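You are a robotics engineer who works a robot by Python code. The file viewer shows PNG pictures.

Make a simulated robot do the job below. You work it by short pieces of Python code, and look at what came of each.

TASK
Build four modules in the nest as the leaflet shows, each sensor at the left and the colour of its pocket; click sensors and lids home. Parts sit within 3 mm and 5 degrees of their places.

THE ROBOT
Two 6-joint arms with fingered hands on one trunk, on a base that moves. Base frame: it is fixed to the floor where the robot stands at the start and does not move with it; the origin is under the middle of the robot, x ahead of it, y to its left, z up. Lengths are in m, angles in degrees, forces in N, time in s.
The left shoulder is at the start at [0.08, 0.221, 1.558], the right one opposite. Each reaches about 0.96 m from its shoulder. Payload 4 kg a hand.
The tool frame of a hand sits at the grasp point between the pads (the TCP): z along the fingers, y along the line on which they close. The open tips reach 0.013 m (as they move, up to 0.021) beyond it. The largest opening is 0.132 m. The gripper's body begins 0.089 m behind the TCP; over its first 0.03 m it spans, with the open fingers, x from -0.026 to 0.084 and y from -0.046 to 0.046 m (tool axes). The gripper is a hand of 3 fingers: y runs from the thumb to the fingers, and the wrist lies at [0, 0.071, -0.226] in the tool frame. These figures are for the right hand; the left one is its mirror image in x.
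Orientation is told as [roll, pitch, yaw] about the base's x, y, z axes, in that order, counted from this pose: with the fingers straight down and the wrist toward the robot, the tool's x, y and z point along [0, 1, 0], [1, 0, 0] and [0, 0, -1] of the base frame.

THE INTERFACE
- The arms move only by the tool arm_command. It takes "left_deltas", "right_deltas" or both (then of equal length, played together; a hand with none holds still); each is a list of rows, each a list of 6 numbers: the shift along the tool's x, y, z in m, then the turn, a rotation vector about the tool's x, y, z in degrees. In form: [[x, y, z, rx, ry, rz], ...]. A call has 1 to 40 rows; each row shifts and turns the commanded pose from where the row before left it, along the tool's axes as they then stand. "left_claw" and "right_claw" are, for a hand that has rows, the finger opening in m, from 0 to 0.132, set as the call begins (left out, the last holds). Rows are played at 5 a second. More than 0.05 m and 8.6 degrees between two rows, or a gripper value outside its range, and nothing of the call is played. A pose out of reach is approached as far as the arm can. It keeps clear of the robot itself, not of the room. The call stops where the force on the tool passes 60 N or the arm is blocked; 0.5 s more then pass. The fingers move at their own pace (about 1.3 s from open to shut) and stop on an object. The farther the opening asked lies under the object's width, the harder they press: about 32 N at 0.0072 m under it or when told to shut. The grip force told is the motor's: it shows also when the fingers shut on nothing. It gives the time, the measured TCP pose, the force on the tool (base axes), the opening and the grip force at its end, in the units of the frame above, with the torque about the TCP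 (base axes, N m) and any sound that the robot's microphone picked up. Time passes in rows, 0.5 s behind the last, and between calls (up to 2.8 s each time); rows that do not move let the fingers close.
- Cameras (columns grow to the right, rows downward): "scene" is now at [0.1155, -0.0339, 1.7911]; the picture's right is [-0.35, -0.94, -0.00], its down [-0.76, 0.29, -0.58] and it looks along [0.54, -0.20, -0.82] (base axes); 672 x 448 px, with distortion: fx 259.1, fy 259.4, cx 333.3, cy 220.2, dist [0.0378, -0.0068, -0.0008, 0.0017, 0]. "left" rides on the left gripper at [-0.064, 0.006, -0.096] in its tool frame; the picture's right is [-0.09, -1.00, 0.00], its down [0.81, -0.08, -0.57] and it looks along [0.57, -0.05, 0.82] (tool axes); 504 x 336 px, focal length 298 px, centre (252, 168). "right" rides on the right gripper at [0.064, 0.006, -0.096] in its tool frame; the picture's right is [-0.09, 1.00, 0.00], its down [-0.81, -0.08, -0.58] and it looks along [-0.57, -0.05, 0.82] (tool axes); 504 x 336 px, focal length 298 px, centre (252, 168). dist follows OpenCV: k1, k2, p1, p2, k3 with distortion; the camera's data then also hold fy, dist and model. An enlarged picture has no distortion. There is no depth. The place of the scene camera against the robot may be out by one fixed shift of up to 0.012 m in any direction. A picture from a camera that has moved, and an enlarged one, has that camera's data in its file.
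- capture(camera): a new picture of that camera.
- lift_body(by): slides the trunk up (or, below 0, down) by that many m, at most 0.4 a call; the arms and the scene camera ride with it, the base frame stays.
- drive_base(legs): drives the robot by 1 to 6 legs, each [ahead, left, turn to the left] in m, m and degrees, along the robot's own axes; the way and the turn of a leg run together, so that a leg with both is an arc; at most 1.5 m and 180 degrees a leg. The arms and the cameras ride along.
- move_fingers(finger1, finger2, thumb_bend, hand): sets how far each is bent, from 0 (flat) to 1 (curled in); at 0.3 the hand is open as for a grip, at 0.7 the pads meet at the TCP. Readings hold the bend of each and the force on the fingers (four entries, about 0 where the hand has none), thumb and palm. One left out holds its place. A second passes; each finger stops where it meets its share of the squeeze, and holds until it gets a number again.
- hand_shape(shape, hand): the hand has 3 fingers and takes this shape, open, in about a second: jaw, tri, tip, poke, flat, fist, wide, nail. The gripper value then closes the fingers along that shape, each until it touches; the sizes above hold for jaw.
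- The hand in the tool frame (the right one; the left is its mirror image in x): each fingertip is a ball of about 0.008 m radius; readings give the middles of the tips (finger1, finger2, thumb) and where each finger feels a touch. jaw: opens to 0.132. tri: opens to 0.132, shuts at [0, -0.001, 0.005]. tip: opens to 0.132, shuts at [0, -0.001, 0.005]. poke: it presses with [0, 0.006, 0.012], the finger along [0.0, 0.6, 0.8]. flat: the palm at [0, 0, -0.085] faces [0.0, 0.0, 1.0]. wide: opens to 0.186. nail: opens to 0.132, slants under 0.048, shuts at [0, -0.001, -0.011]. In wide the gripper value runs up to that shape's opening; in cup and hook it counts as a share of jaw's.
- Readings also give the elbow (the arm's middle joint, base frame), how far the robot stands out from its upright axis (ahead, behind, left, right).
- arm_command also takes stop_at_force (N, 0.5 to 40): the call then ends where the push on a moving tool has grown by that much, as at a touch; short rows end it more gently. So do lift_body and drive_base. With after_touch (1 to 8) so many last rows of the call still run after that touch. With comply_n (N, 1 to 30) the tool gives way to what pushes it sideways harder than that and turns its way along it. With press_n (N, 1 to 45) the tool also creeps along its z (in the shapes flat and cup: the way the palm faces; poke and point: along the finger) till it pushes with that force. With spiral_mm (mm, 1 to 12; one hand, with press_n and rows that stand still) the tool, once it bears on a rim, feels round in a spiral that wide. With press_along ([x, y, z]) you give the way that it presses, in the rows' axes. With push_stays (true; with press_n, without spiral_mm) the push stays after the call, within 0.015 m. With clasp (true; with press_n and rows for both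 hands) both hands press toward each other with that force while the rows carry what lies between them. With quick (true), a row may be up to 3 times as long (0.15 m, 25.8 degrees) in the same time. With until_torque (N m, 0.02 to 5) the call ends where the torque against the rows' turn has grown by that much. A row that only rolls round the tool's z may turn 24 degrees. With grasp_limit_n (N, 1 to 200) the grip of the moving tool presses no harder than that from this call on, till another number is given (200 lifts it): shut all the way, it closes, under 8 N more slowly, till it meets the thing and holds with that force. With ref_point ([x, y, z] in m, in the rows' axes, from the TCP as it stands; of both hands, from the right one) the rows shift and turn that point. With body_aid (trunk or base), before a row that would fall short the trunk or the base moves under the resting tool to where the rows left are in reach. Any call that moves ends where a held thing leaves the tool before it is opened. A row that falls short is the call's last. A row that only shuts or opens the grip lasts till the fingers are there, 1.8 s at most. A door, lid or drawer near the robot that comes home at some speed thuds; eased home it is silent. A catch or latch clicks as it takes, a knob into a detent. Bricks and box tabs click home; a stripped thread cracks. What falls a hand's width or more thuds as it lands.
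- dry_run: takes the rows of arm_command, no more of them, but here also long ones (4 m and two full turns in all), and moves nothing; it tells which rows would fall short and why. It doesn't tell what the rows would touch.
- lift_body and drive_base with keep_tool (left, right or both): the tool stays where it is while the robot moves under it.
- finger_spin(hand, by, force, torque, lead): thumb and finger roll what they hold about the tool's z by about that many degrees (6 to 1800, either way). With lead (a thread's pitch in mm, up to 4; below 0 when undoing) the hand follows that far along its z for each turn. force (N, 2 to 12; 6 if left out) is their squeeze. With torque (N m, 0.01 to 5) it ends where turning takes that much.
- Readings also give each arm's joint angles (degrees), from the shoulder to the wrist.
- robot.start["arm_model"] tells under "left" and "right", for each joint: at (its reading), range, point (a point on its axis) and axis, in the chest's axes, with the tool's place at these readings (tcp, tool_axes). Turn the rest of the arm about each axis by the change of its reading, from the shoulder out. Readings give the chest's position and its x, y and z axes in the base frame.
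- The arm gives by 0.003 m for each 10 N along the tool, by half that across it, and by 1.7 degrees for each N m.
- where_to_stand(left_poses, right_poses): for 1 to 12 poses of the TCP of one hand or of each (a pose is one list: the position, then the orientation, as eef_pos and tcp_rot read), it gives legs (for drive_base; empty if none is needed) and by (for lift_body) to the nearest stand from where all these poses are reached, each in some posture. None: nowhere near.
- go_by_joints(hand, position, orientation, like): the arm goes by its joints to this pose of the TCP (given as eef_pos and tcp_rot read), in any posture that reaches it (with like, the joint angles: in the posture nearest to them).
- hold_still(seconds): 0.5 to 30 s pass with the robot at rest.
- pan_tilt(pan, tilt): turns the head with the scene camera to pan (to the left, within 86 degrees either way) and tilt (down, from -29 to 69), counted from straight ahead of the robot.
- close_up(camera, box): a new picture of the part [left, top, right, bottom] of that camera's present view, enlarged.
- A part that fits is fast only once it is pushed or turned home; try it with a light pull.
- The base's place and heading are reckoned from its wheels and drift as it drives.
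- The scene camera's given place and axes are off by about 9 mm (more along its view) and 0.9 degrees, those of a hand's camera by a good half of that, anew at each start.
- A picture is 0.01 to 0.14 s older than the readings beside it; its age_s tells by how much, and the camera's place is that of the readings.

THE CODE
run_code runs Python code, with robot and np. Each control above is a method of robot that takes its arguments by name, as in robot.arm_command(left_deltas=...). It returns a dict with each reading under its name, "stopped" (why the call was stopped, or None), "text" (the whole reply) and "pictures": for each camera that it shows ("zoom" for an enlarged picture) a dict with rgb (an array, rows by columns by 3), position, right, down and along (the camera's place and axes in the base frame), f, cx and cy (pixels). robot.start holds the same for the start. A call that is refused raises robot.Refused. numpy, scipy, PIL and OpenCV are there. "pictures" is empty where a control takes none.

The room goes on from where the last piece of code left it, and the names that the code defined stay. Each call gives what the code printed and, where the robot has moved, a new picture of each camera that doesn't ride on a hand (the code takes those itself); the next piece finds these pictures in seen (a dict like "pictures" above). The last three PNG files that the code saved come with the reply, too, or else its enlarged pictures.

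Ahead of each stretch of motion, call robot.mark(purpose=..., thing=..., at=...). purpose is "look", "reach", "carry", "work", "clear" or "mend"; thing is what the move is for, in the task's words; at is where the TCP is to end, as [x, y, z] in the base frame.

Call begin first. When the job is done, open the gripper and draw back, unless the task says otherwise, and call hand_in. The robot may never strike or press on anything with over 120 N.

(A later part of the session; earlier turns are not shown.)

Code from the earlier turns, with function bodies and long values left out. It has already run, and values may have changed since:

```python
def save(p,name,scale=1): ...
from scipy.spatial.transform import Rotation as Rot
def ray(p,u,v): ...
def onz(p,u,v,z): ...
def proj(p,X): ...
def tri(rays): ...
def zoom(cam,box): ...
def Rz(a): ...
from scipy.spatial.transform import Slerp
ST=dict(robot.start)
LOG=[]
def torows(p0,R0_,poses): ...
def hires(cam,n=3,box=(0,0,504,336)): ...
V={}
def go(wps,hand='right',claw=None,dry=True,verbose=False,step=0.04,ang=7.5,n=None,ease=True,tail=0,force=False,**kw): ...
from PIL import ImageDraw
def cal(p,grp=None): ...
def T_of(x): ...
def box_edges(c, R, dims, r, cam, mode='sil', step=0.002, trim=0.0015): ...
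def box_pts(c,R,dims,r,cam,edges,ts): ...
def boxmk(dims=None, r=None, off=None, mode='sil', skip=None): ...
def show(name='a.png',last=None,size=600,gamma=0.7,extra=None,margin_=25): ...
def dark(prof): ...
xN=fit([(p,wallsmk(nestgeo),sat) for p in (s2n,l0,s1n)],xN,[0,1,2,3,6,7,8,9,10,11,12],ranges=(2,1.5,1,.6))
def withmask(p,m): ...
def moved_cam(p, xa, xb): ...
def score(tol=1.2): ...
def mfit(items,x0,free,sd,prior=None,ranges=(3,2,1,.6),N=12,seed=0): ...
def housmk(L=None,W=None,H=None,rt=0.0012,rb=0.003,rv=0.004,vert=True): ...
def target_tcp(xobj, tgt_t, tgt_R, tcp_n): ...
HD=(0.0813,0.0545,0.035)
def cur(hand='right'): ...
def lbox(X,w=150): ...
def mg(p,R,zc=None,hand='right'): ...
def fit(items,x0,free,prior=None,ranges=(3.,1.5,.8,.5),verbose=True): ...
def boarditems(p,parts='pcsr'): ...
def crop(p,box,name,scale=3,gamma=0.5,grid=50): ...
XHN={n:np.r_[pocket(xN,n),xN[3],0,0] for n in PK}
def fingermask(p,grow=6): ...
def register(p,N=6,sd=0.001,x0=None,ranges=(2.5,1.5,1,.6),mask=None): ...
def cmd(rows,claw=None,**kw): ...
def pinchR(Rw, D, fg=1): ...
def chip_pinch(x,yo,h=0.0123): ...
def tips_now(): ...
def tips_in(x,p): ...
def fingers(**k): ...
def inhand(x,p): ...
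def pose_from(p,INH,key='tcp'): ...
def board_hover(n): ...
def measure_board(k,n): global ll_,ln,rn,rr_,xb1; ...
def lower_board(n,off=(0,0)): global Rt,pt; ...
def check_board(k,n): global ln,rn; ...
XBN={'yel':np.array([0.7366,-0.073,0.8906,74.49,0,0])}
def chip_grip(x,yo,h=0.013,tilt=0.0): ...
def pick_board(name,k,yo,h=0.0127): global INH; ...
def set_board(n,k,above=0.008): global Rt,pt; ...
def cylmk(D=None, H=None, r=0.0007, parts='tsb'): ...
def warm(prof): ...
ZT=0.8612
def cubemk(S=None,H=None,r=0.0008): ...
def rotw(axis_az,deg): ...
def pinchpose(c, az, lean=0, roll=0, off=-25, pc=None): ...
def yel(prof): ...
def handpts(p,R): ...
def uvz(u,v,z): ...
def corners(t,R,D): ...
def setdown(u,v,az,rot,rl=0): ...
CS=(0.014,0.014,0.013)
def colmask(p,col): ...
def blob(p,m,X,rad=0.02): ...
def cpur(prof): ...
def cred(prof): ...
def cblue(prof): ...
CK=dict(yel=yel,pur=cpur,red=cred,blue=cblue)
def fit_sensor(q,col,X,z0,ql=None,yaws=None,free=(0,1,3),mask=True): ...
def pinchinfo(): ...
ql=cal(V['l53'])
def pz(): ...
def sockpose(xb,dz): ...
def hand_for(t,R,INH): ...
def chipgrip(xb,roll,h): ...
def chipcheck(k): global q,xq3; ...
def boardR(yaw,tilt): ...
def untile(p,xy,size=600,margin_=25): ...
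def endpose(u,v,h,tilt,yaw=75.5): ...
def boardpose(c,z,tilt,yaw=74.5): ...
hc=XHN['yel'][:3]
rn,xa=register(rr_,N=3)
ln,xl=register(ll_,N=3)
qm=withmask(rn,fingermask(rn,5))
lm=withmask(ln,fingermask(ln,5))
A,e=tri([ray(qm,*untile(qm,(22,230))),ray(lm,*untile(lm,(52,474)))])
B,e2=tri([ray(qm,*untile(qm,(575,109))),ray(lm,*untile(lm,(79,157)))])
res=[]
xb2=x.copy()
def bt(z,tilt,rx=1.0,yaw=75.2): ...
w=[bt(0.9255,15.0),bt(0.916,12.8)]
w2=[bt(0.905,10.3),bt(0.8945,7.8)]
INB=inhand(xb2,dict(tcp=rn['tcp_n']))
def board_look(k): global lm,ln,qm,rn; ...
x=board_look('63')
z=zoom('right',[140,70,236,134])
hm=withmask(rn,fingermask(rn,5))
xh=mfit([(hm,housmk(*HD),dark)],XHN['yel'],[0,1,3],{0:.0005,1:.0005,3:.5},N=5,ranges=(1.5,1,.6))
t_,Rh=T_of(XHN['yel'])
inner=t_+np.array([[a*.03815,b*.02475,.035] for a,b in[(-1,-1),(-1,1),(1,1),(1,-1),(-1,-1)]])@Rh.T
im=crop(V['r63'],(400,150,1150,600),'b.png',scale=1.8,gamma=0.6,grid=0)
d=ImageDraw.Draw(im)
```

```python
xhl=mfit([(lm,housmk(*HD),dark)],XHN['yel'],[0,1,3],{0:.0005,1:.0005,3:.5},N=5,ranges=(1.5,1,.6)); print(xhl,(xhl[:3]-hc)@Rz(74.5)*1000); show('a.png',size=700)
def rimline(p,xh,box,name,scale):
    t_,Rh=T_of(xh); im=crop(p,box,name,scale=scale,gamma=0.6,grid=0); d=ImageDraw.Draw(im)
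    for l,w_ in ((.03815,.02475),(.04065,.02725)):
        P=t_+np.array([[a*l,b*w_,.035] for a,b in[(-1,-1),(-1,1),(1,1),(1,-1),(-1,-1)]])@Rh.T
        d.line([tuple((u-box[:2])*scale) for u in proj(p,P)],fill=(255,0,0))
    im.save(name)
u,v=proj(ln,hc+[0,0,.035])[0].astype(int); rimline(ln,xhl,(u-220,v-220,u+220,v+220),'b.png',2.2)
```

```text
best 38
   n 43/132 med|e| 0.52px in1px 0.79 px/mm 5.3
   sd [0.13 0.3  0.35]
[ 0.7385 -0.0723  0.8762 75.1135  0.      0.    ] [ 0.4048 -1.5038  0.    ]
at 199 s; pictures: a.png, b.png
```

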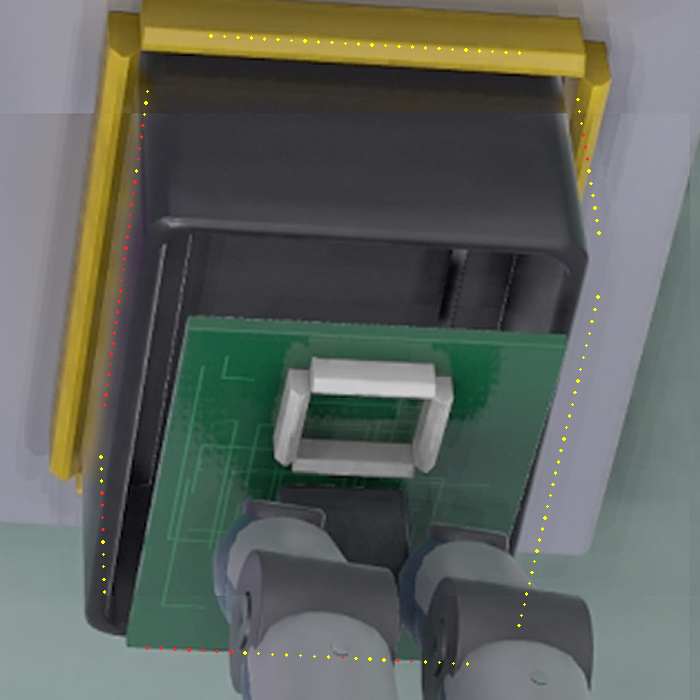

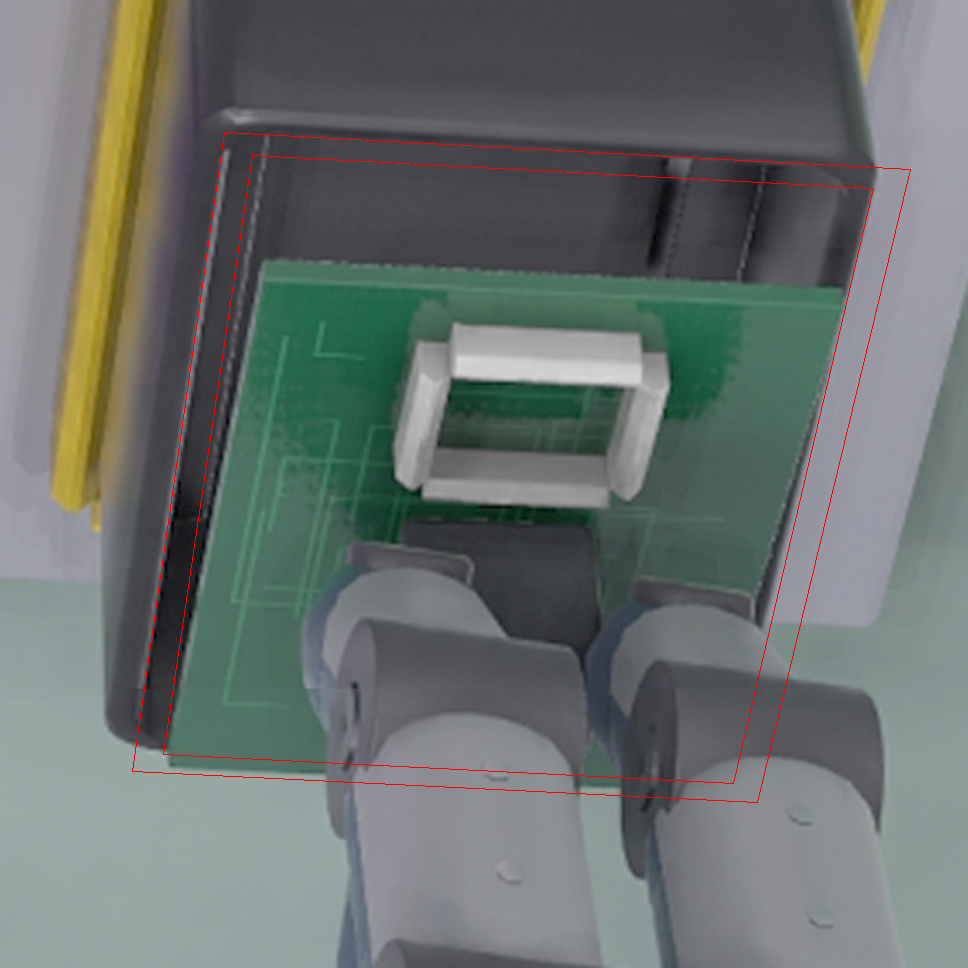

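```python
r4n,_=register(cal(V['r54']),N=2); l4n=moved_cam(cal(V['l54']),xl,xN)
l2n,xl=register(cal(V['l62']),N=3)
def rimline2(p,xhs,H,box,name,scale):
    im=crop(p,box,name,scale=scale,gamma=0.55,grid=0); d=ImageDraw.Draw(im)
    for xh in xhs:
        t_,Rh=T_of(xh)
        for l,w_ in ((.03815,.02475),(.04065,.02725)):
            P=t_+np.array([[a*l,b*w_,H] for a,b in[(-1,-1),(-1,1),(1,1),(1,-1),(-1,-1)]])@Rh.T
            uv=(proj(p,P)-box[:2])*scale
            for i in range(4):
                for s in np.linspace(.1,.9,9): c=uv[i]*(1-s)+uv[i+1]*s; d.ellipse([c[0]-1.3,c[1]-1.3,c[0]+1.3,c[1]+1.3],fill=(255,0,0))
    im.save(name)
rimline2(r4n,XHN.values(),0.035,(560,0,1160,650),'a.png',1.6)
rimline2(l2n,XHN.values(),0.035,(0,0,1100,720),'b.png',1.3)
rimline2(l4n,XHN.values(),0.035,(200,0,760,450),'c.png',2)
print(HD,XHN)
```

```text
best 91
   n 102/202 med|e| 0.49px in1px 0.85 px/mm 4.8
   sd [0.17 0.17 0.25 0.12 0.15 0.18]
  nest seen at [-1.25  0.4   0.65] [-0.04  0.06  0.06]
  best 85
   n 128/251 med|e| 0.41px in1px 0.70 px/mm 5.6
   sd [0.19 0.63 0.63 0.12 0.14 0.2 ]
  nest seen at [-1.4  -0.21 -0.28] [-0.01  0.01 -0.04]
(0.0813, 0.0545, 0.035) {'blue': array([ 0.6696,  0.075 ,  0.8762, 74.5845,  0.    ,  0.    ]), 'red': array([ 0.77  ,  0.0474,  0.8762, 74.5845,  0.    ,  0.    ]), 'pur': array([ 0.6366, -0.0446,  0.8762, 74.5845,  0.    ,  0.    ]), 'yel': array([ 0.737 , -0.0723,  0.8762, 74.5845,  0.    ,  0.    ])}
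at 199 s; pictures: a.png, b.png, c.png
```

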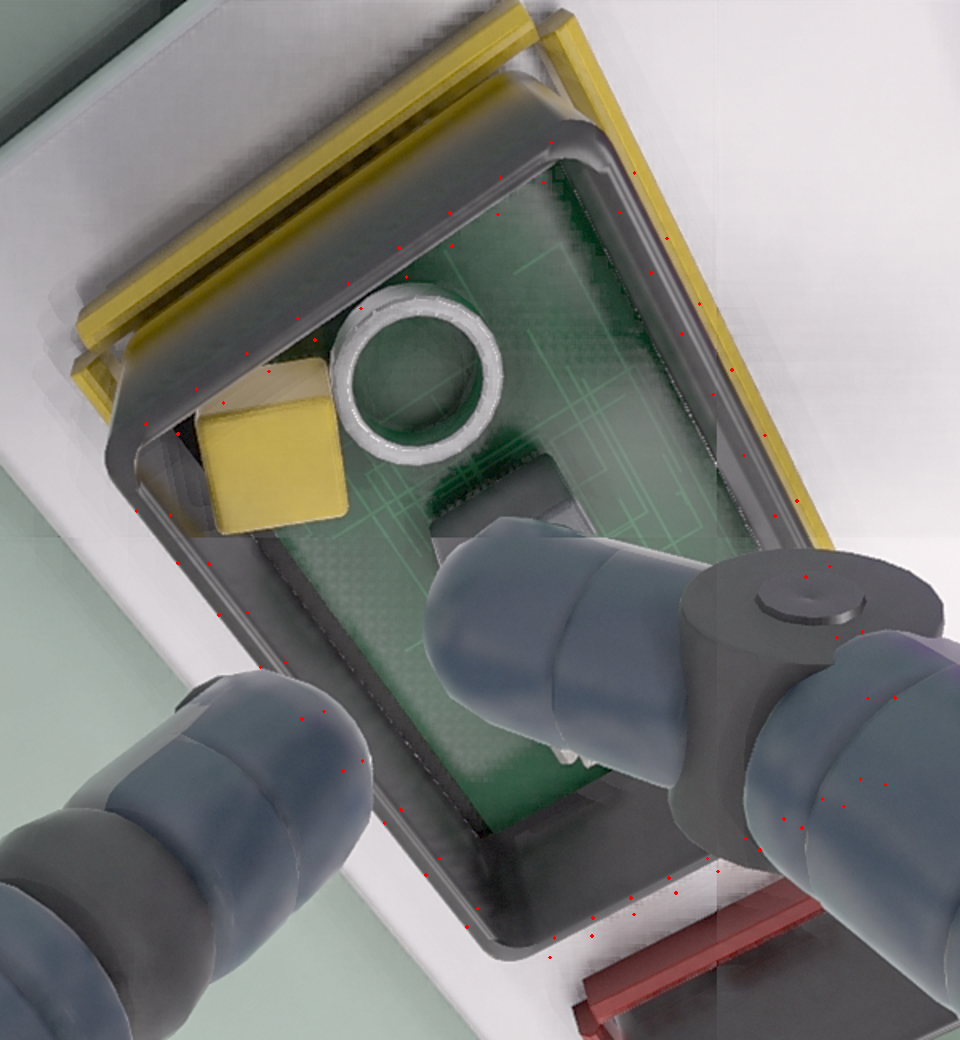

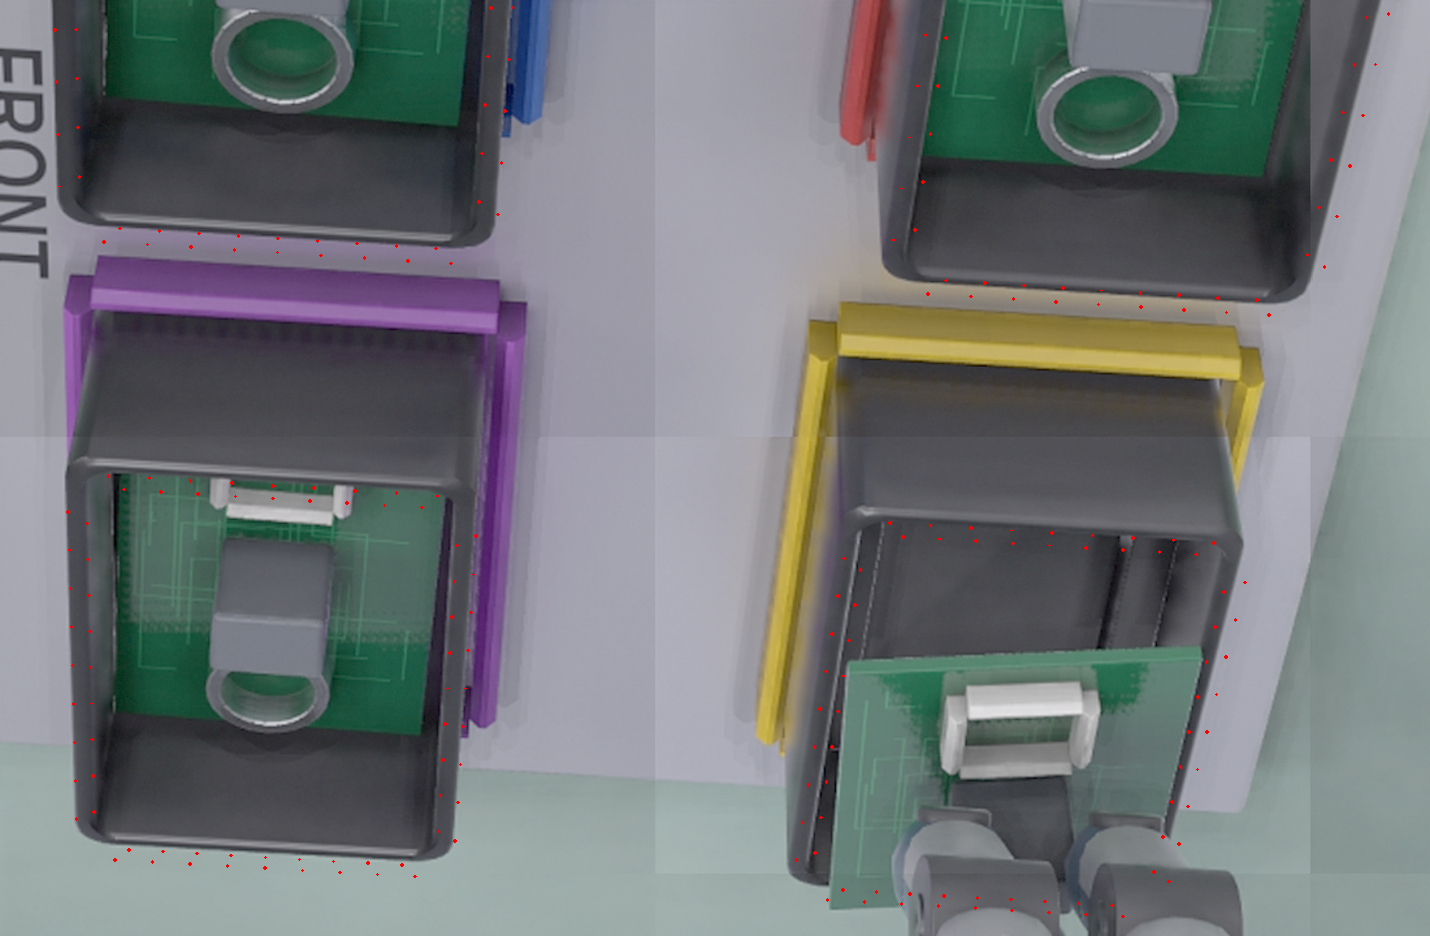

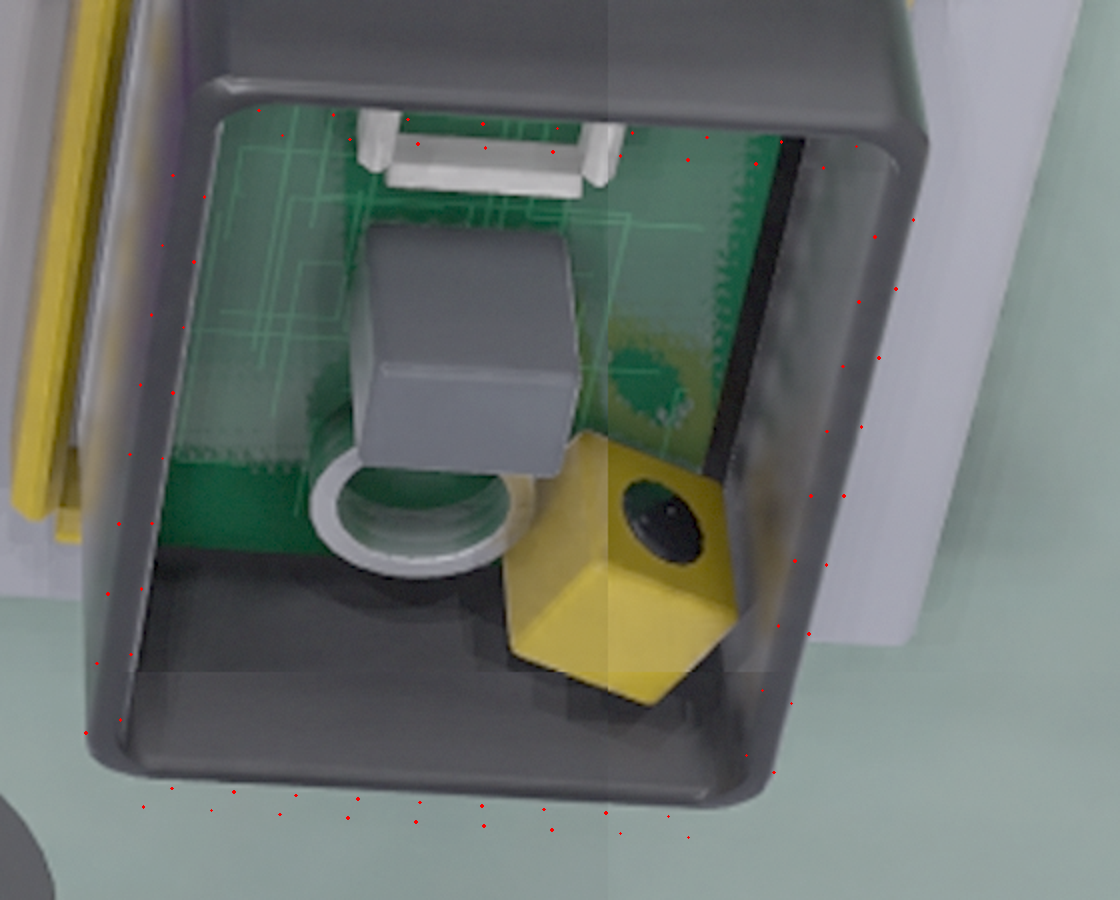

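```python
def rimmk(L=0.0813,W=0.0545,r=0.001):
    # outer top edges that stand against the background; x[2] is the rim's height
    def mk(x,cam):
        def geo(x): t,R=T_of(x); return t-R[:,2]*0.0175,R,np.array([L,W,0.035])
        c,R,D=geo(x); E=box_edges(c,R,D,0,cam); top=[e for e in E if (e[0]==0 and e[2]==1) or (e[0]==1 and e[1]==1)]; ver=[e for e in E if e[0]==2]
        def fn(x):
            c,R,D=geo(x); o=[box_pts(c,R,D,rr,cam,EE,[np.linspace(*{0:(-.82,.82,30),1:(-.78,.78,24),2:(-.3,.85,10)}[e[0]]) for e in EE]) for EE,rr in ((top,r),(ver,0.004)) if EE]
            return tuple(np.vstack([a[i] for a in o]) for i in range(3))
        return fn
    return mk
r4m=withmask(r4n,fingermask(r4n,5))
x0=np.r_[hc[:2],0.9082,74.58,0,0]
xr=mfit([(r4m,rimmk(),dark),(l4n,rimmk(),dark)],x0,[0,1,2,3],{0:.0005,1:.0005,2:.0005},N=5,ranges=(1.5,1,.6)); print('54',xr,(xr[:3]-hc)@Rz(74.5)*1000)
xr=mfit([(qm,rimmk(),dark),(lm,rimmk(),dark)],x0,[0,1,3],{0:.0005,1:.0005},N=5,ranges=(1.5,1,.6)); print('63',xr,(xr[:3]-hc)@Rz(74.5)*1000); show('a.png',size=600)
print('board rel',(x[:3]-xr[:3])@Rz(xr[3])*1000,x[3]-xr[3])
t_,Rb_=T_of(x); print(np.round((t_+np.array([[a*.0365,b*.0231,-.002] for a in(-1,1) for b in(-1,1)])@Rb_.T-xr[:3])@Rz(xr[3])*1000,1))
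```

```text
best 98
   n 43/104 med|e| 0.96px in1px 0.58 px/mm 5.8
   n 68/74 med|e| 0.28px in1px 0.93 px/mm 6.4
   sd [0.08 0.14 0.13 0.18]
54 [ 0.7378 -0.072   0.9094 74.4605  0.      0.    ] [ 0.4648 -0.7564 33.1634]
  best 53
   n 45/98 med|e| 0.74px in1px 0.67 px/mm 6.5
   n 25/74 med|e| 0.48px in1px 0.56 px/mm 5.3
   sd [0.11 0.11 0.22]
63 [ 0.7368 -0.071   0.9082 73.8775  0.      0.    ] [ 1.2014  0.5277 31.9722]
board rel [-2.6285 -1.0995  7.9405] 1.293605579903243
[[-38.  -25.    1. ]
 [-39.2  21.2   1.9]
 [ 34.4 -23.3  10. ]
 [ 33.2  22.9  10.9]]
at 199 s; pictures: a.png
```

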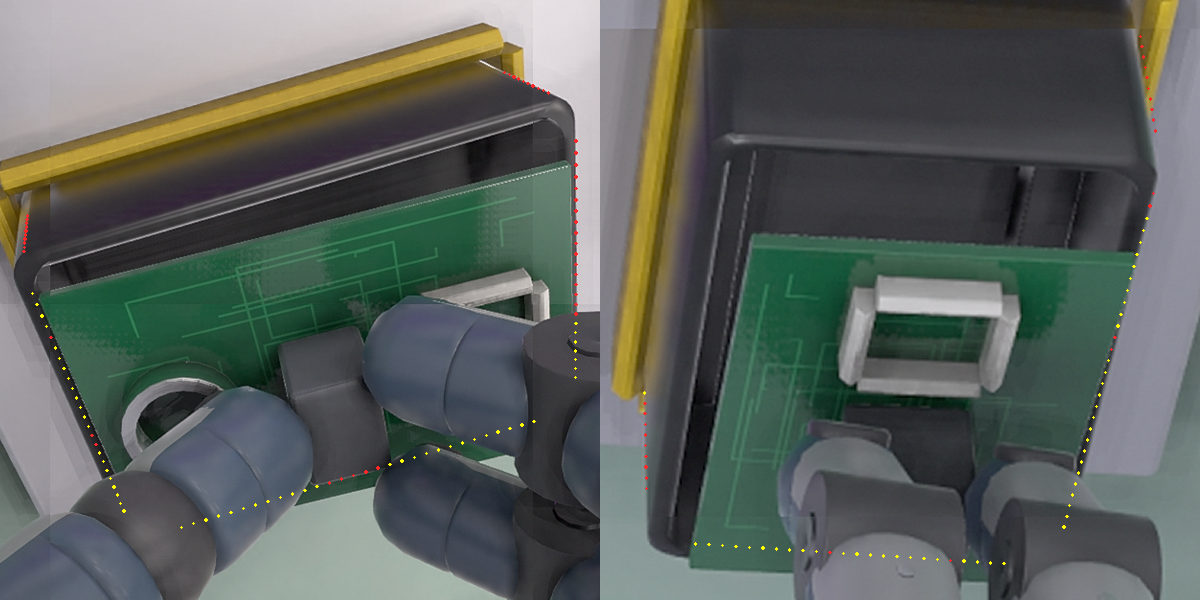

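```python
RIMZ=0.9087
xb2=x.copy(); INB=inhand(xb2,dict(tcp=rn['tcp_n']))
cb=xb2[:3]+Rz(74.5)@np.array([0.0019,0.0011,0])
def bt(z,tilt,rx=0.8,yaw=73.9): 
    R=Rz(yaw)@Rot.from_euler('xy',[rx,-tilt],degrees=True).as_matrix(); return target_tcp(xb2,np.r_[cb[:2],z],R,rn['tcp_n'])
w=[bt(0.9168,7.3),bt(0.909,5.8)]
print([mg(*a) for a in w])
p0,R_=cur(); rows=torows(p0,R_,[w[0],w[0],bt(0.913,6.6),w[1]]); r=cmd(rows,stop_at_force=2)
x=board_look('64')
```

```text
['2(j5,el92)', '2(j5,el90)']
t 200.6 stopped None | pos [0.7349, -0.0758, 0.9292] rot [-1.3, -10.6, 66.6] F [0.2, -0.2, -0.4] open 0.0094 grip 4.0 q [-32.9, -1.4, 0.0, 90.2, -16.2, -113.4, -32.0]
  extra {'right_touch': [[0.0088, 0.0064, 0.0058], [-0.0069, 0.0083, 0.0073], [0.0012, -0.0056, 0.0053]], "right joints allow a turn about the tool's z of": [0.0, -140.0]}
  tips [[0.0127, 0.0115, 0.0049], [-0.0117, 0.0124, 0.0048], [-0.0002, -0.0117, 0.0031]] ff [1.7, 0.8, 0.0, 0.0, 2.5, 0.0]
  best 40
   n 40/120 med|e| 0.08px in1px 1.00 px/mm 7.0
   sd [0.47 0.55 0.95 0.2  0.2  0.2 ]
  nest seen at [-0.93  0.34 -0.05] [-0.05  0.   -0.01]
  best 92
   n 131/251 med|e| 0.30px in1px 0.70 px/mm 5.6
   sd [0.17 0.64 0.64 0.1  0.13 0.2 ]
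  nest seen at [-1.43 -1.01  0.91] [ 0.04  0.03 -0.01]
[ 0.7361 -0.0723  0.9116 73.8252  1.0966 -5.9703] [-0.2673  0.7895 35.3735]
  best 137
   n 44/104 med|e| 0.55px in1px 0.73 px/mm 6.9
   n 20/48 med|e| 0.24px in1px 1.00 px/mm 7.1
   n 10/56 med|e| 2.58px in1px 0.00 px/mm 7.0
   n 67/104 med|e| 0.60px in1px 0.79 px/mm 5.5
   n 52/56 med|e| 0.68px in1px 0.73 px/mm 5.6
   sd [0.07 0.11 0.13 0.18 0.36 0.17]
[ 0.7367 -0.0725  0.9103 73.8153  0.3286 -4.6423] [-0.3337  0.2094 34.0936]
at 201 s; pictures: scene, a.png
```

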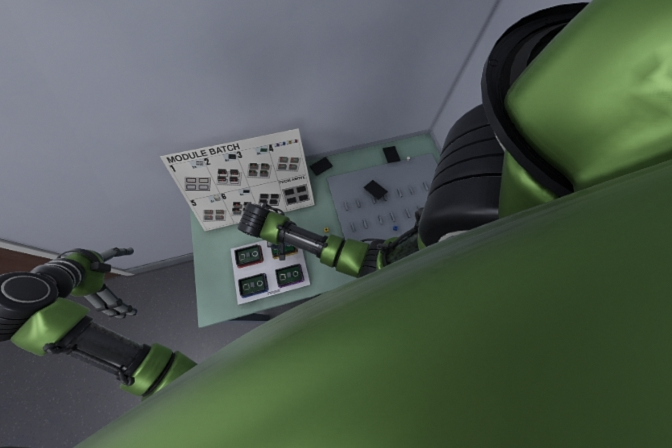

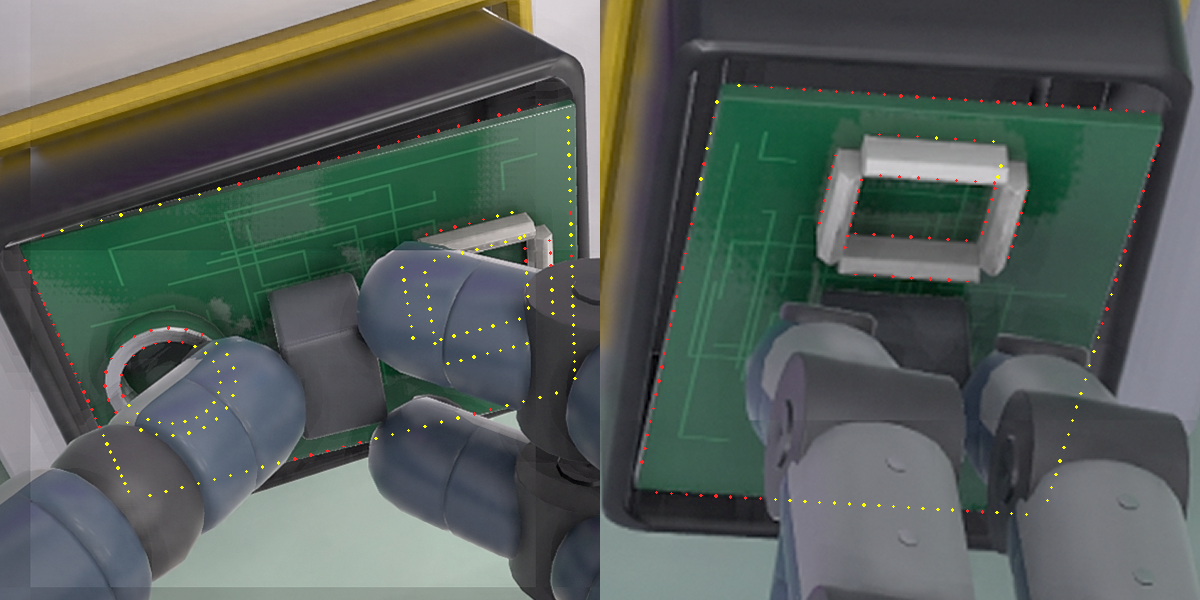

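```python
xb2=x.copy(); xb2[5]=-5.2; INB=inhand(xb2,dict(tcp=rn['tcp_n']))
cb=xb2[:3]+Rz(74.5)@np.array([0.0005,0.0002,0])
w=[bt(0.902,3.4,0.3,74.0),bt(0.892,1.0,0.2,74.1),bt(0.8885,0.5,0.2,74.1)]
print([mg(*a) for a in w])
r=go(w,step=0.005,ang=2,stop_at_force=2)
print(ST['right_fingertips'],ST['right_finger forces'])
V['r65']=hires('right',3); q=cal(V['r65']); print(pose_from(q,INB)); crop(V['r65'],(400,200,1200,700),'b.png',scale=1.4,gamma=0.7,grid=100)
```

```text
['2(j5,el87)', '2(j5,el84)', '2(j5,el83)']
right rows 7 ik (np.float64(1.5), 5, 0) [ -34.    2.    0.   83.  -18. -113.  -30.]
t 202.8 stopped stopped in row 7 (right hand): the force on the tool changed by as much as was asked; the commanded pose now lies on the row's line, as far along as the tool got | pos [0.7347, -0.0744, 0.9093] rot [-2.0, -6.1, 66.6] F [0.9, 0.3, 1.6] open 0.0078 grip 4.8 q [-34.8, 1.9, 0.0, 82.6, -17.9, -113.5, -29.7]
  extra {'right_touch': [[0.0091, 0.0058, 0.0065], [-0.0064, 0.0073, 0.0073], [0.0004, -0.0046, 0.0063]], "right joints allow a turn about the tool's z of": [10.0, -140.0], 'stopped in row 7 (right hand)': "the force on the tool changed by as much as was asked; the commanded pose now lies on the row's line, as far along as the tool got"}
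  err mm [ 0.6 -0.7 -0.8] deg [-0.07  0.01 -0.28]
[[0.0127, 0.0115, 0.0049], [-0.0124, 0.0101, 0.0055], [-0.0002, -0.0116, 0.004]] [2.1, 1.7, 0.1, 0.1, 3.6, 0.0]
[ 0.7363 -0.0724  0.8876 73.7739  0.1881 -0.4366]
at 203 s; pictures: scene, b.png
```

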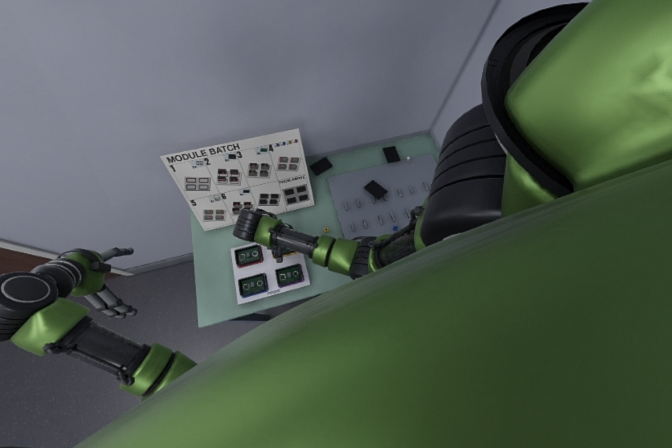

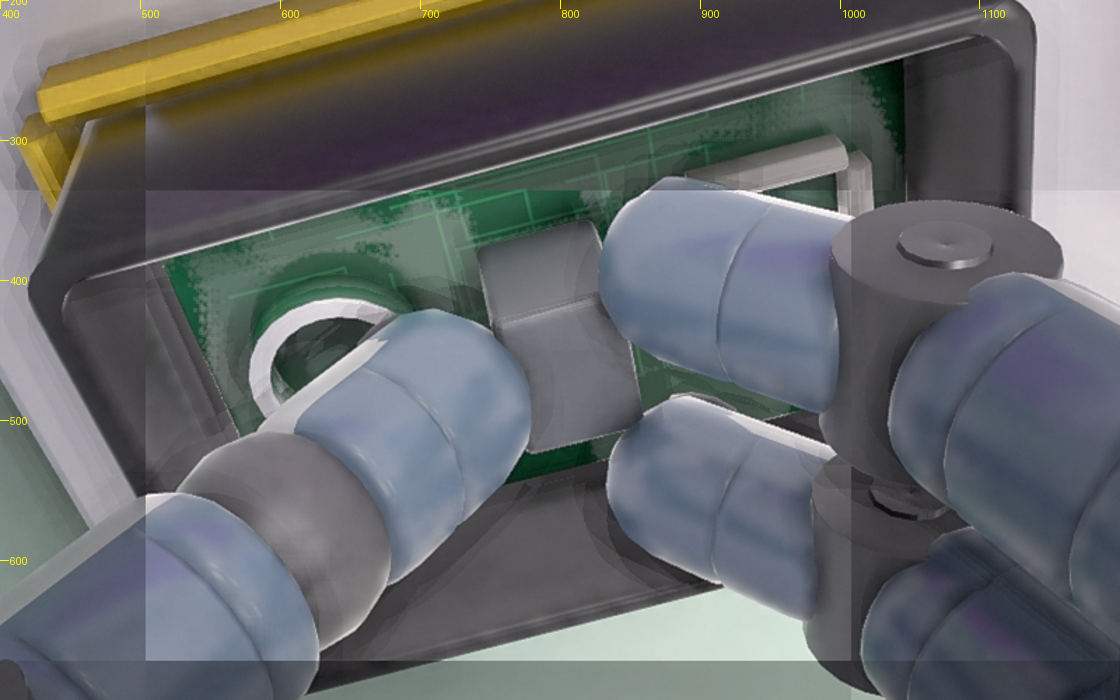

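```python
robot.mark(purpose='clear',thing='board in the yellow pocket',at=[0.735,-0.076,0.945])
p0,R_=cur(); c0=p0+R_@[0,0,.0043]
def rel_pose(dz,droll,dyaw=0): R=Rz(dyaw)@rotw(66.6-90,droll)@R_; return c0+[0,0,dz]-R@[0,0,.0043],R
rows=torows(p0,R_,[rel_pose(0.0005,0),rel_pose(0.001,0),rel_pose(0.007,1.3),rel_pose(0.02,4,2),rel_pose(0.032,5,8)])
r=cmd(rows,claw=0.017)
x=check_board('66','yel')
z=hires('left',1,lbox(uvz(0.765,-0.035,ZT+.007),60)); V['l66s']=z; save(z,'b.png',1.5)
```

```text
t 205.1 stopped None | pos [0.7354, -0.0754, 0.9405] rot [-2.1, -11.2, 74.9] F [-0.4, 1.2, -1.1] open 0.0177 grip 0.1 q [-33.7, -2.4, 0.0, 93.1, -19.7, -112.3, -40.1]
  extra {"right joints allow a turn about the tool's z of": [10.0, -130.0]}
  tips [[0.0118, 0.0168, 0.0045], [-0.012, 0.0169, 0.0053], [-0.0001, -0.0177, 0.0044]] ff [0.1, 0.0, 0.0, 0.1, 0.0, 0.0]
  best 74
   n 74/161 med|e| 0.09px in1px 1.00 px/mm 6.3
   sd [0.25 0.35 0.58 0.1  0.19 0.2 ]
  nest seen at [-0.38 -0.6   0.1 ] [-0.11 -0.01 -0.02]
  best 72
   n 74/251 med|e| 0.17px in1px 0.97 px/mm 5.0
   sd [0.24 0.77 0.78 0.15 0.15 0.2 ]
  nest seen at [-1.39 -1.12  0.76] [0.04 0.01 0.02]
  best 162
   n 36/56 med|e| 0.28px in1px 0.86 px/mm 5.8
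   n 48/48 med|e| 0.46px in1px 0.79 px/mm 6.1
   n 39/42 med|e| 0.33px in1px 0.85 px/mm 6.1
   n 27/48 med|e| 0.72px in1px 0.81 px/mm 4.7
   n 35/42 med|e| 0.59px in1px 0.71 px/mm 4.8
   sd [0.1  0.08 0.16 0.25 0.68 0.4 ]
[ 0.7355 -0.073   0.89   73.5938  1.1384  0.3485] [-1.4542 -0.7293 13.7973]
at 205 s; pictures: scene, a.png, b.png
```

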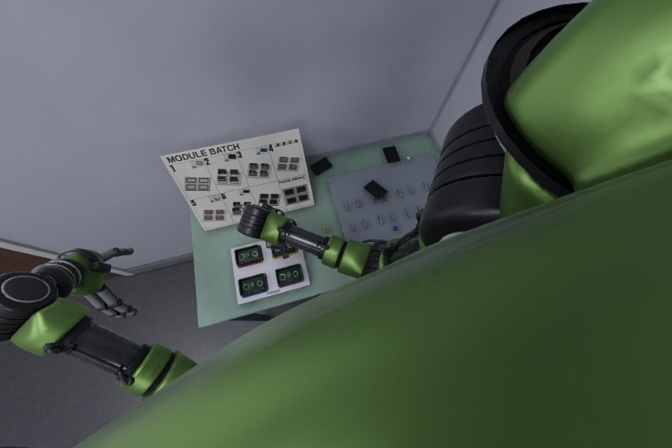

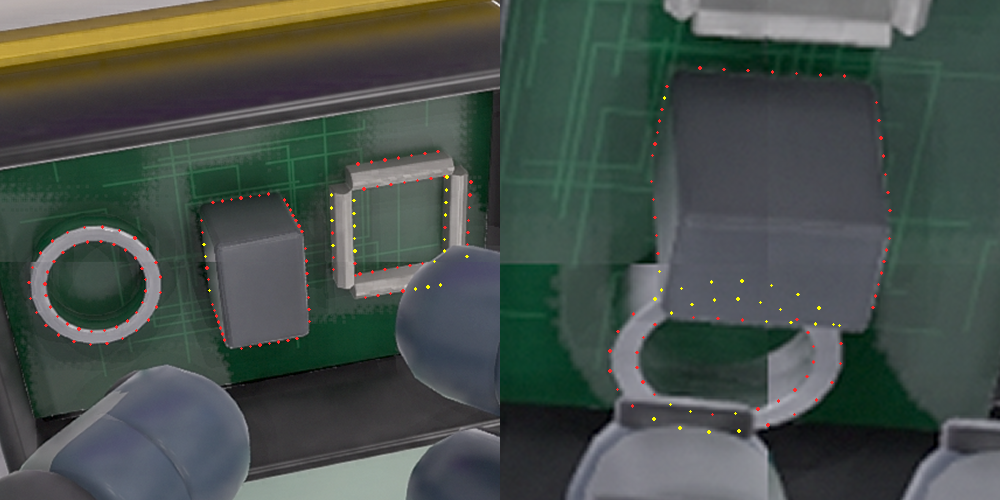

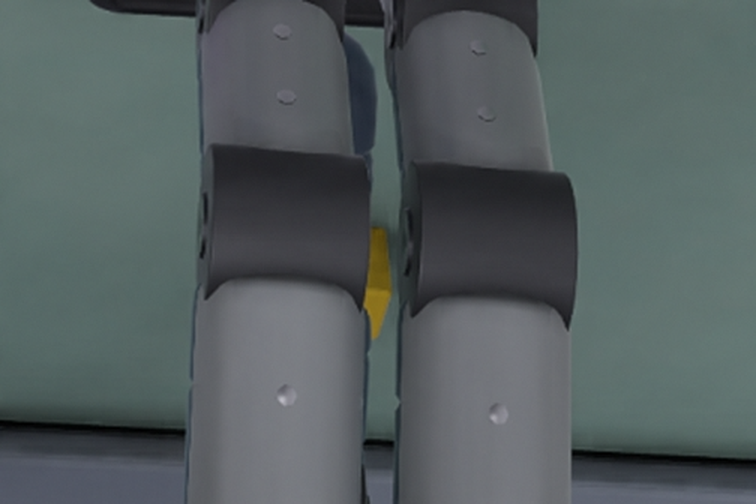

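```python
z=zoom('scene',[300,210,360,250]); save(z,'a.png',1.2)
l2=cal(V['l62']); 
z=hires('right',2,(0,60,180,180)); save(z,'b.png',1); V['r66s']=z
q61=cal(V['r61']); print(onz(q61,412,552,ZT),onz(q61,484,498,ZT),onz(q61,548,513,ZT))
```

```text
[ 0.7133 -0.2445  0.8612] [ 0.7169 -0.2316  0.8612] [ 0.7286 -0.2244  0.8612]
at 205 s; pictures: a.png, b.png
```

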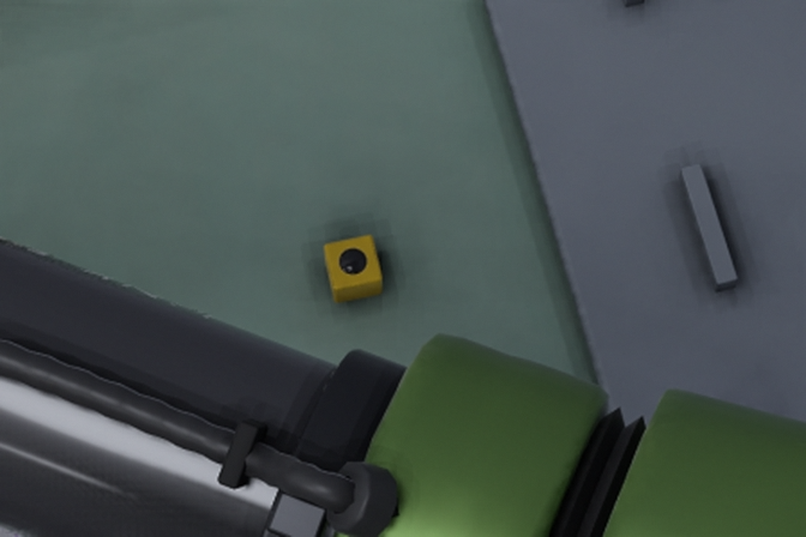

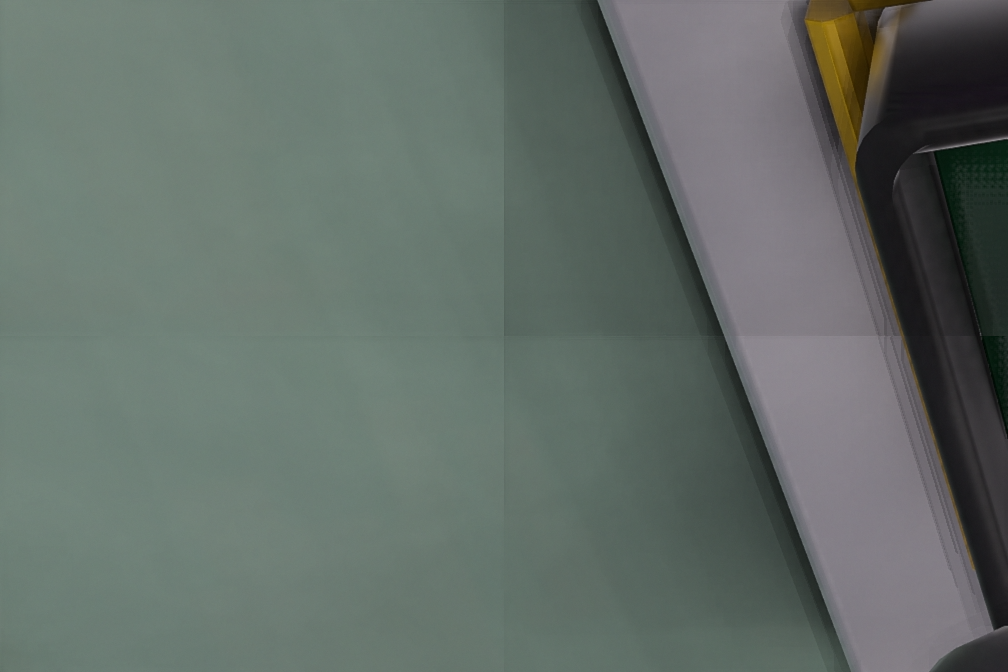

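```python
XBN['yel']=np.r_[0.7360,-0.0727,0.8895,73.7,0,0]
PC=np.array([0.0058,0.0023,0.0052]); OFF=-25
xs=np.r_[0.7218,-0.240,ZT,71,0,0]
pG,RG=pinchpose(np.r_[xs[:2],ZT+0.0148],xs[3]+90,0,3.5,off=OFF)
robot.mark(purpose='reach',thing='yellow sensor',at=[float(a) for a in pG])
fingers(finger1=0.635,finger2=0.03,thumb_bend=0.645)
p0,R_=cur(); Rm=Slerp([0,1],Rot.from_matrix([R_,RG]))
r=go([(np.r_[0.73,-0.15,0.945],Rm(0.55).as_matrix()),(pG+[0,0.008,0.04],RG),(pG+[0,0,0.014],RG)],step=0.03,grasp_limit_n=200)
print(ST['right_fingertips'],ST['right_bend'])
def pick_look(k,col,X,z0,yaws=None):
    global q
    V['r'+k]=hires('right',3); q=cal(V['r'+k]); x=fit_sensor(q,col,X,z0,yaws=yaws); p_,R_=q['tcp']
    print(x,'pinch centre in part',np.round((p_+R_@PC-x[:3])@T_of(x)[1]*1000,1)); show('a.png',size=400); return x
xs=pick_look('67','yel',xs,ZT); crop(V['r67'],(0,0,1512,1008),'b.png',scale=0.7,gamma=0.7,grid=100)
```

```text
t 206.5 stopped None | pos [0.735, -0.0752, 0.941] rot [-2.1, -11.2, 74.9] F [0.4, -0.3, 0.7] open 0.0246 grip 0.0 q [-33.7, -2.4, 0.0, 93.3, -19.7, -112.4, -40.0]
  extra {'left_mean force': [0.14, 0.02, -0.31], 'right_mean force': [-0.15, -0.13, 0.07]}
  tips [[0.0126, 0.0197, 0.0043], [-0.0122, 0.0334, 0.008], [-0.0004, -0.0187, 0.0041]] bend [0.63, 0.54, 0.64] ff [0.0, 0.0, 0.0, 0.0, 0.0, 0.0]
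right rows 11 ik (np.float64(3.4), 5, 0) [ -13.  -17.    0.   98.  -36.  -67. -109.]
t 209.3 stopped None | pos [0.7277, -0.2374, 0.8927] rot [1.6, -3.2, 135.9] F [-0.8, -0.1, -0.7] open 0.0247 grip 0.0 q [-13.9, -17.1, 0.0, 97.7, -35.9, -67.1, -108.0]
  extra {"right joints allow a turn about the tool's z of": [80.0, -40.0]}
  err mm [-1.5  0.3 -1.5] deg [-0.07  0.15 -0.05]
[[0.0126, 0.0197, 0.0043], [-0.0118, 0.1016, -0.0116], [-0.0004, -0.0187, 0.0041]] [0.63, 0.03, 0.64]
   n 60/60 med|e| 0.56px in1px 0.92 px/mm 6.9
   sd [0.1  0.11 1.03]
[  0.7184  -0.2399   0.8612 -17.6564   0.       0.    ] pinch centre in part [ 1.7  0.7 27.4]
at 209 s; pictures: scene, a.png, b.png
```

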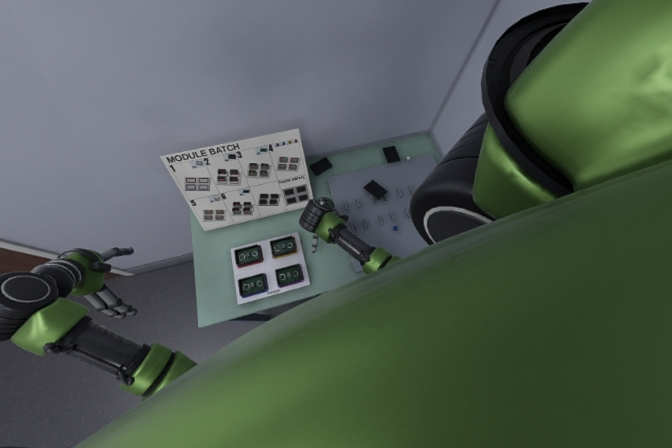

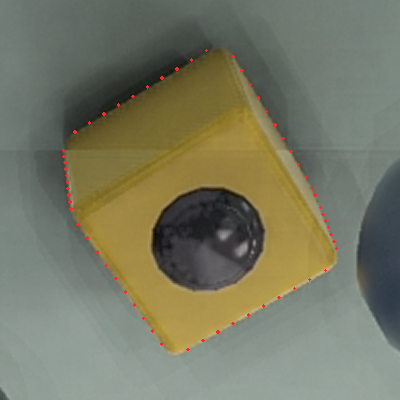

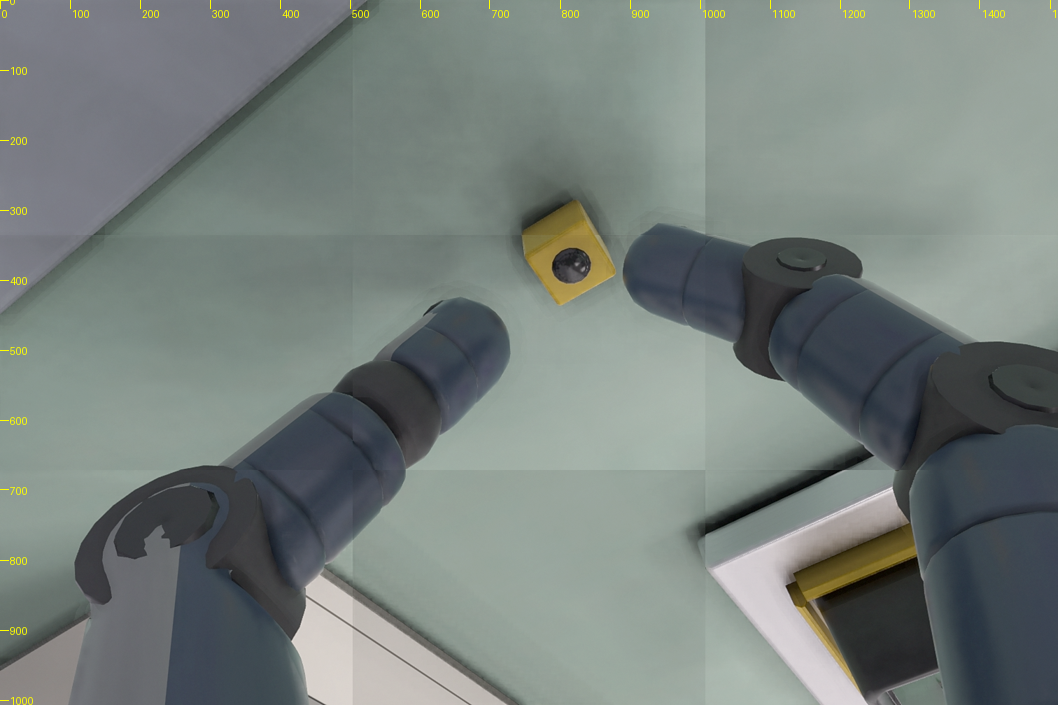

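```python
def near(a,ref,per=90): return ref+((a-ref+per/2)%per)-per/2
def to_pinch(x,az,h,roll=3.5,lean=0,step=0.008,**kw):
    pG,RG=pinchpose(np.r_[x[:2],x[2]+h],az,lean,roll,off=OFF); return go([(pG,RG)],step=step,ease=False,**kw)
az=near(xs[3],161)
r=to_pinch(xs,az,0.0147,grasp_limit_n=5)
xs=pick_look('68','yel',xs,ZT,yaws=[az-90])
```

```text
right rows 2 ik (np.float64(49.1), 1, 0) [ -13.  -17.    0.   95.  -36.  -64. -108.]
t 210.3 stopped None | pos [0.7252, -0.2378, 0.8807] rot [1.3, -3.4, 137.3] F [0.4, -0.2, 0.4] open 0.0247 grip 0.1 q [-13.7, -17.0, 0.0, 95.3, -35.9, -64.1, -108.0]
  extra {"right joints allow a turn about the tool's z of": [90.0, -40.0]}
  err mm [ 0.9  0.1 -0.9] deg [0.41 0.02 0.12]
   n 58/60 med|e| 0.43px in1px 0.90 px/mm 7.5
   sd [0.1  0.11 1.06]
[ 0.7189 -0.2403  0.8612 72.0182  0.      0.    ] pinch centre in part [ 0.6 -0.2 13.8]
at 210 s; pictures: scene, a.png
```

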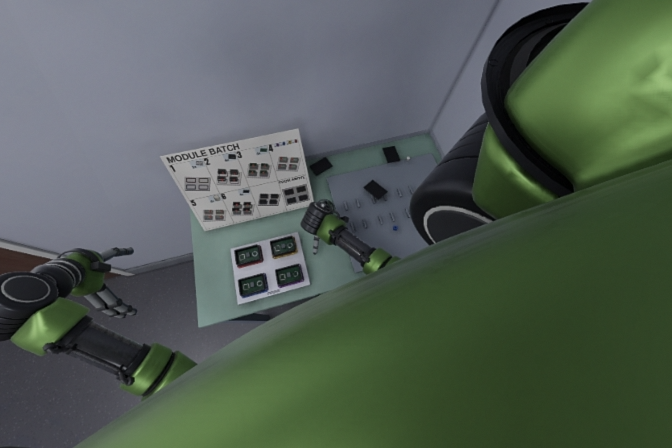

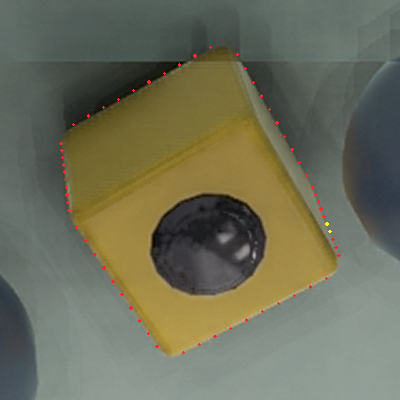

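```python
r=fingers(finger1=0.715,thumb_bend=0.69); pinchinfo()
def held_look(k,col,x0,free=(0,1,3,4,5),left=True):
    global q,ql
    V['r'+k]=hires('right',3); q=cal(V['r'+k]); qm=withmask(q,fingermask(q,3))
    x=mfit([(qm,boxmk(CS,0.0008),CK[col])],x0,list(free),{0:.001,1:.001,3:3},prior={4:(x0[4],3),5:(x0[5],3)},N=8,ranges=(2,1.2,.7,.4)); print(x); print(tips_in(x,q)[[0,2]]); show('a.png',size=500); return x
x=held_look('69','yel',xs)
```

```text
t 211.6 stopped None | pos [0.7253, -0.2378, 0.881] rot [1.2, -3.5, 137.4] F [0.3, 0.0, 1.1] open 0.012 grip 3.2 q [-13.6, -17.0, 0.0, 95.4, -35.9, -64.1, -108.0]
  extra {'left_mean force': [-0.25, 0.12, 0.07], 'right_mean force': [-0.14, -0.12, 0.05], 'right_touch': [[0.0088, 0.008, 0.0082], None, [0.0027, -0.0049, 0.0057]]}
  tips [[0.0119, 0.0148, 0.0074], [-0.0118, 0.1016, -0.0116], [-0.0004, -0.0112, 0.0043]] bend [0.66, 0.03, 0.69] ff [3.1, 0.0, 0.0, 0.0, 2.8, 0.0]
D 28.9 ff 3.1,2.8 contacts below the tips 1.6 0.6
  best 39
   n 38/60 med|e| 0.32px in1px 0.95 px/mm 7.5
   sd [0.19 0.2  1.47 1.48 1.81]
[ 0.72   -0.2408  0.8612 76.589  -0.8451  1.3802]
[[  1.2  14.6  12.9]
 [ -0.7 -14.3  13.7]]
at 212 s; pictures: scene, a.png
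```

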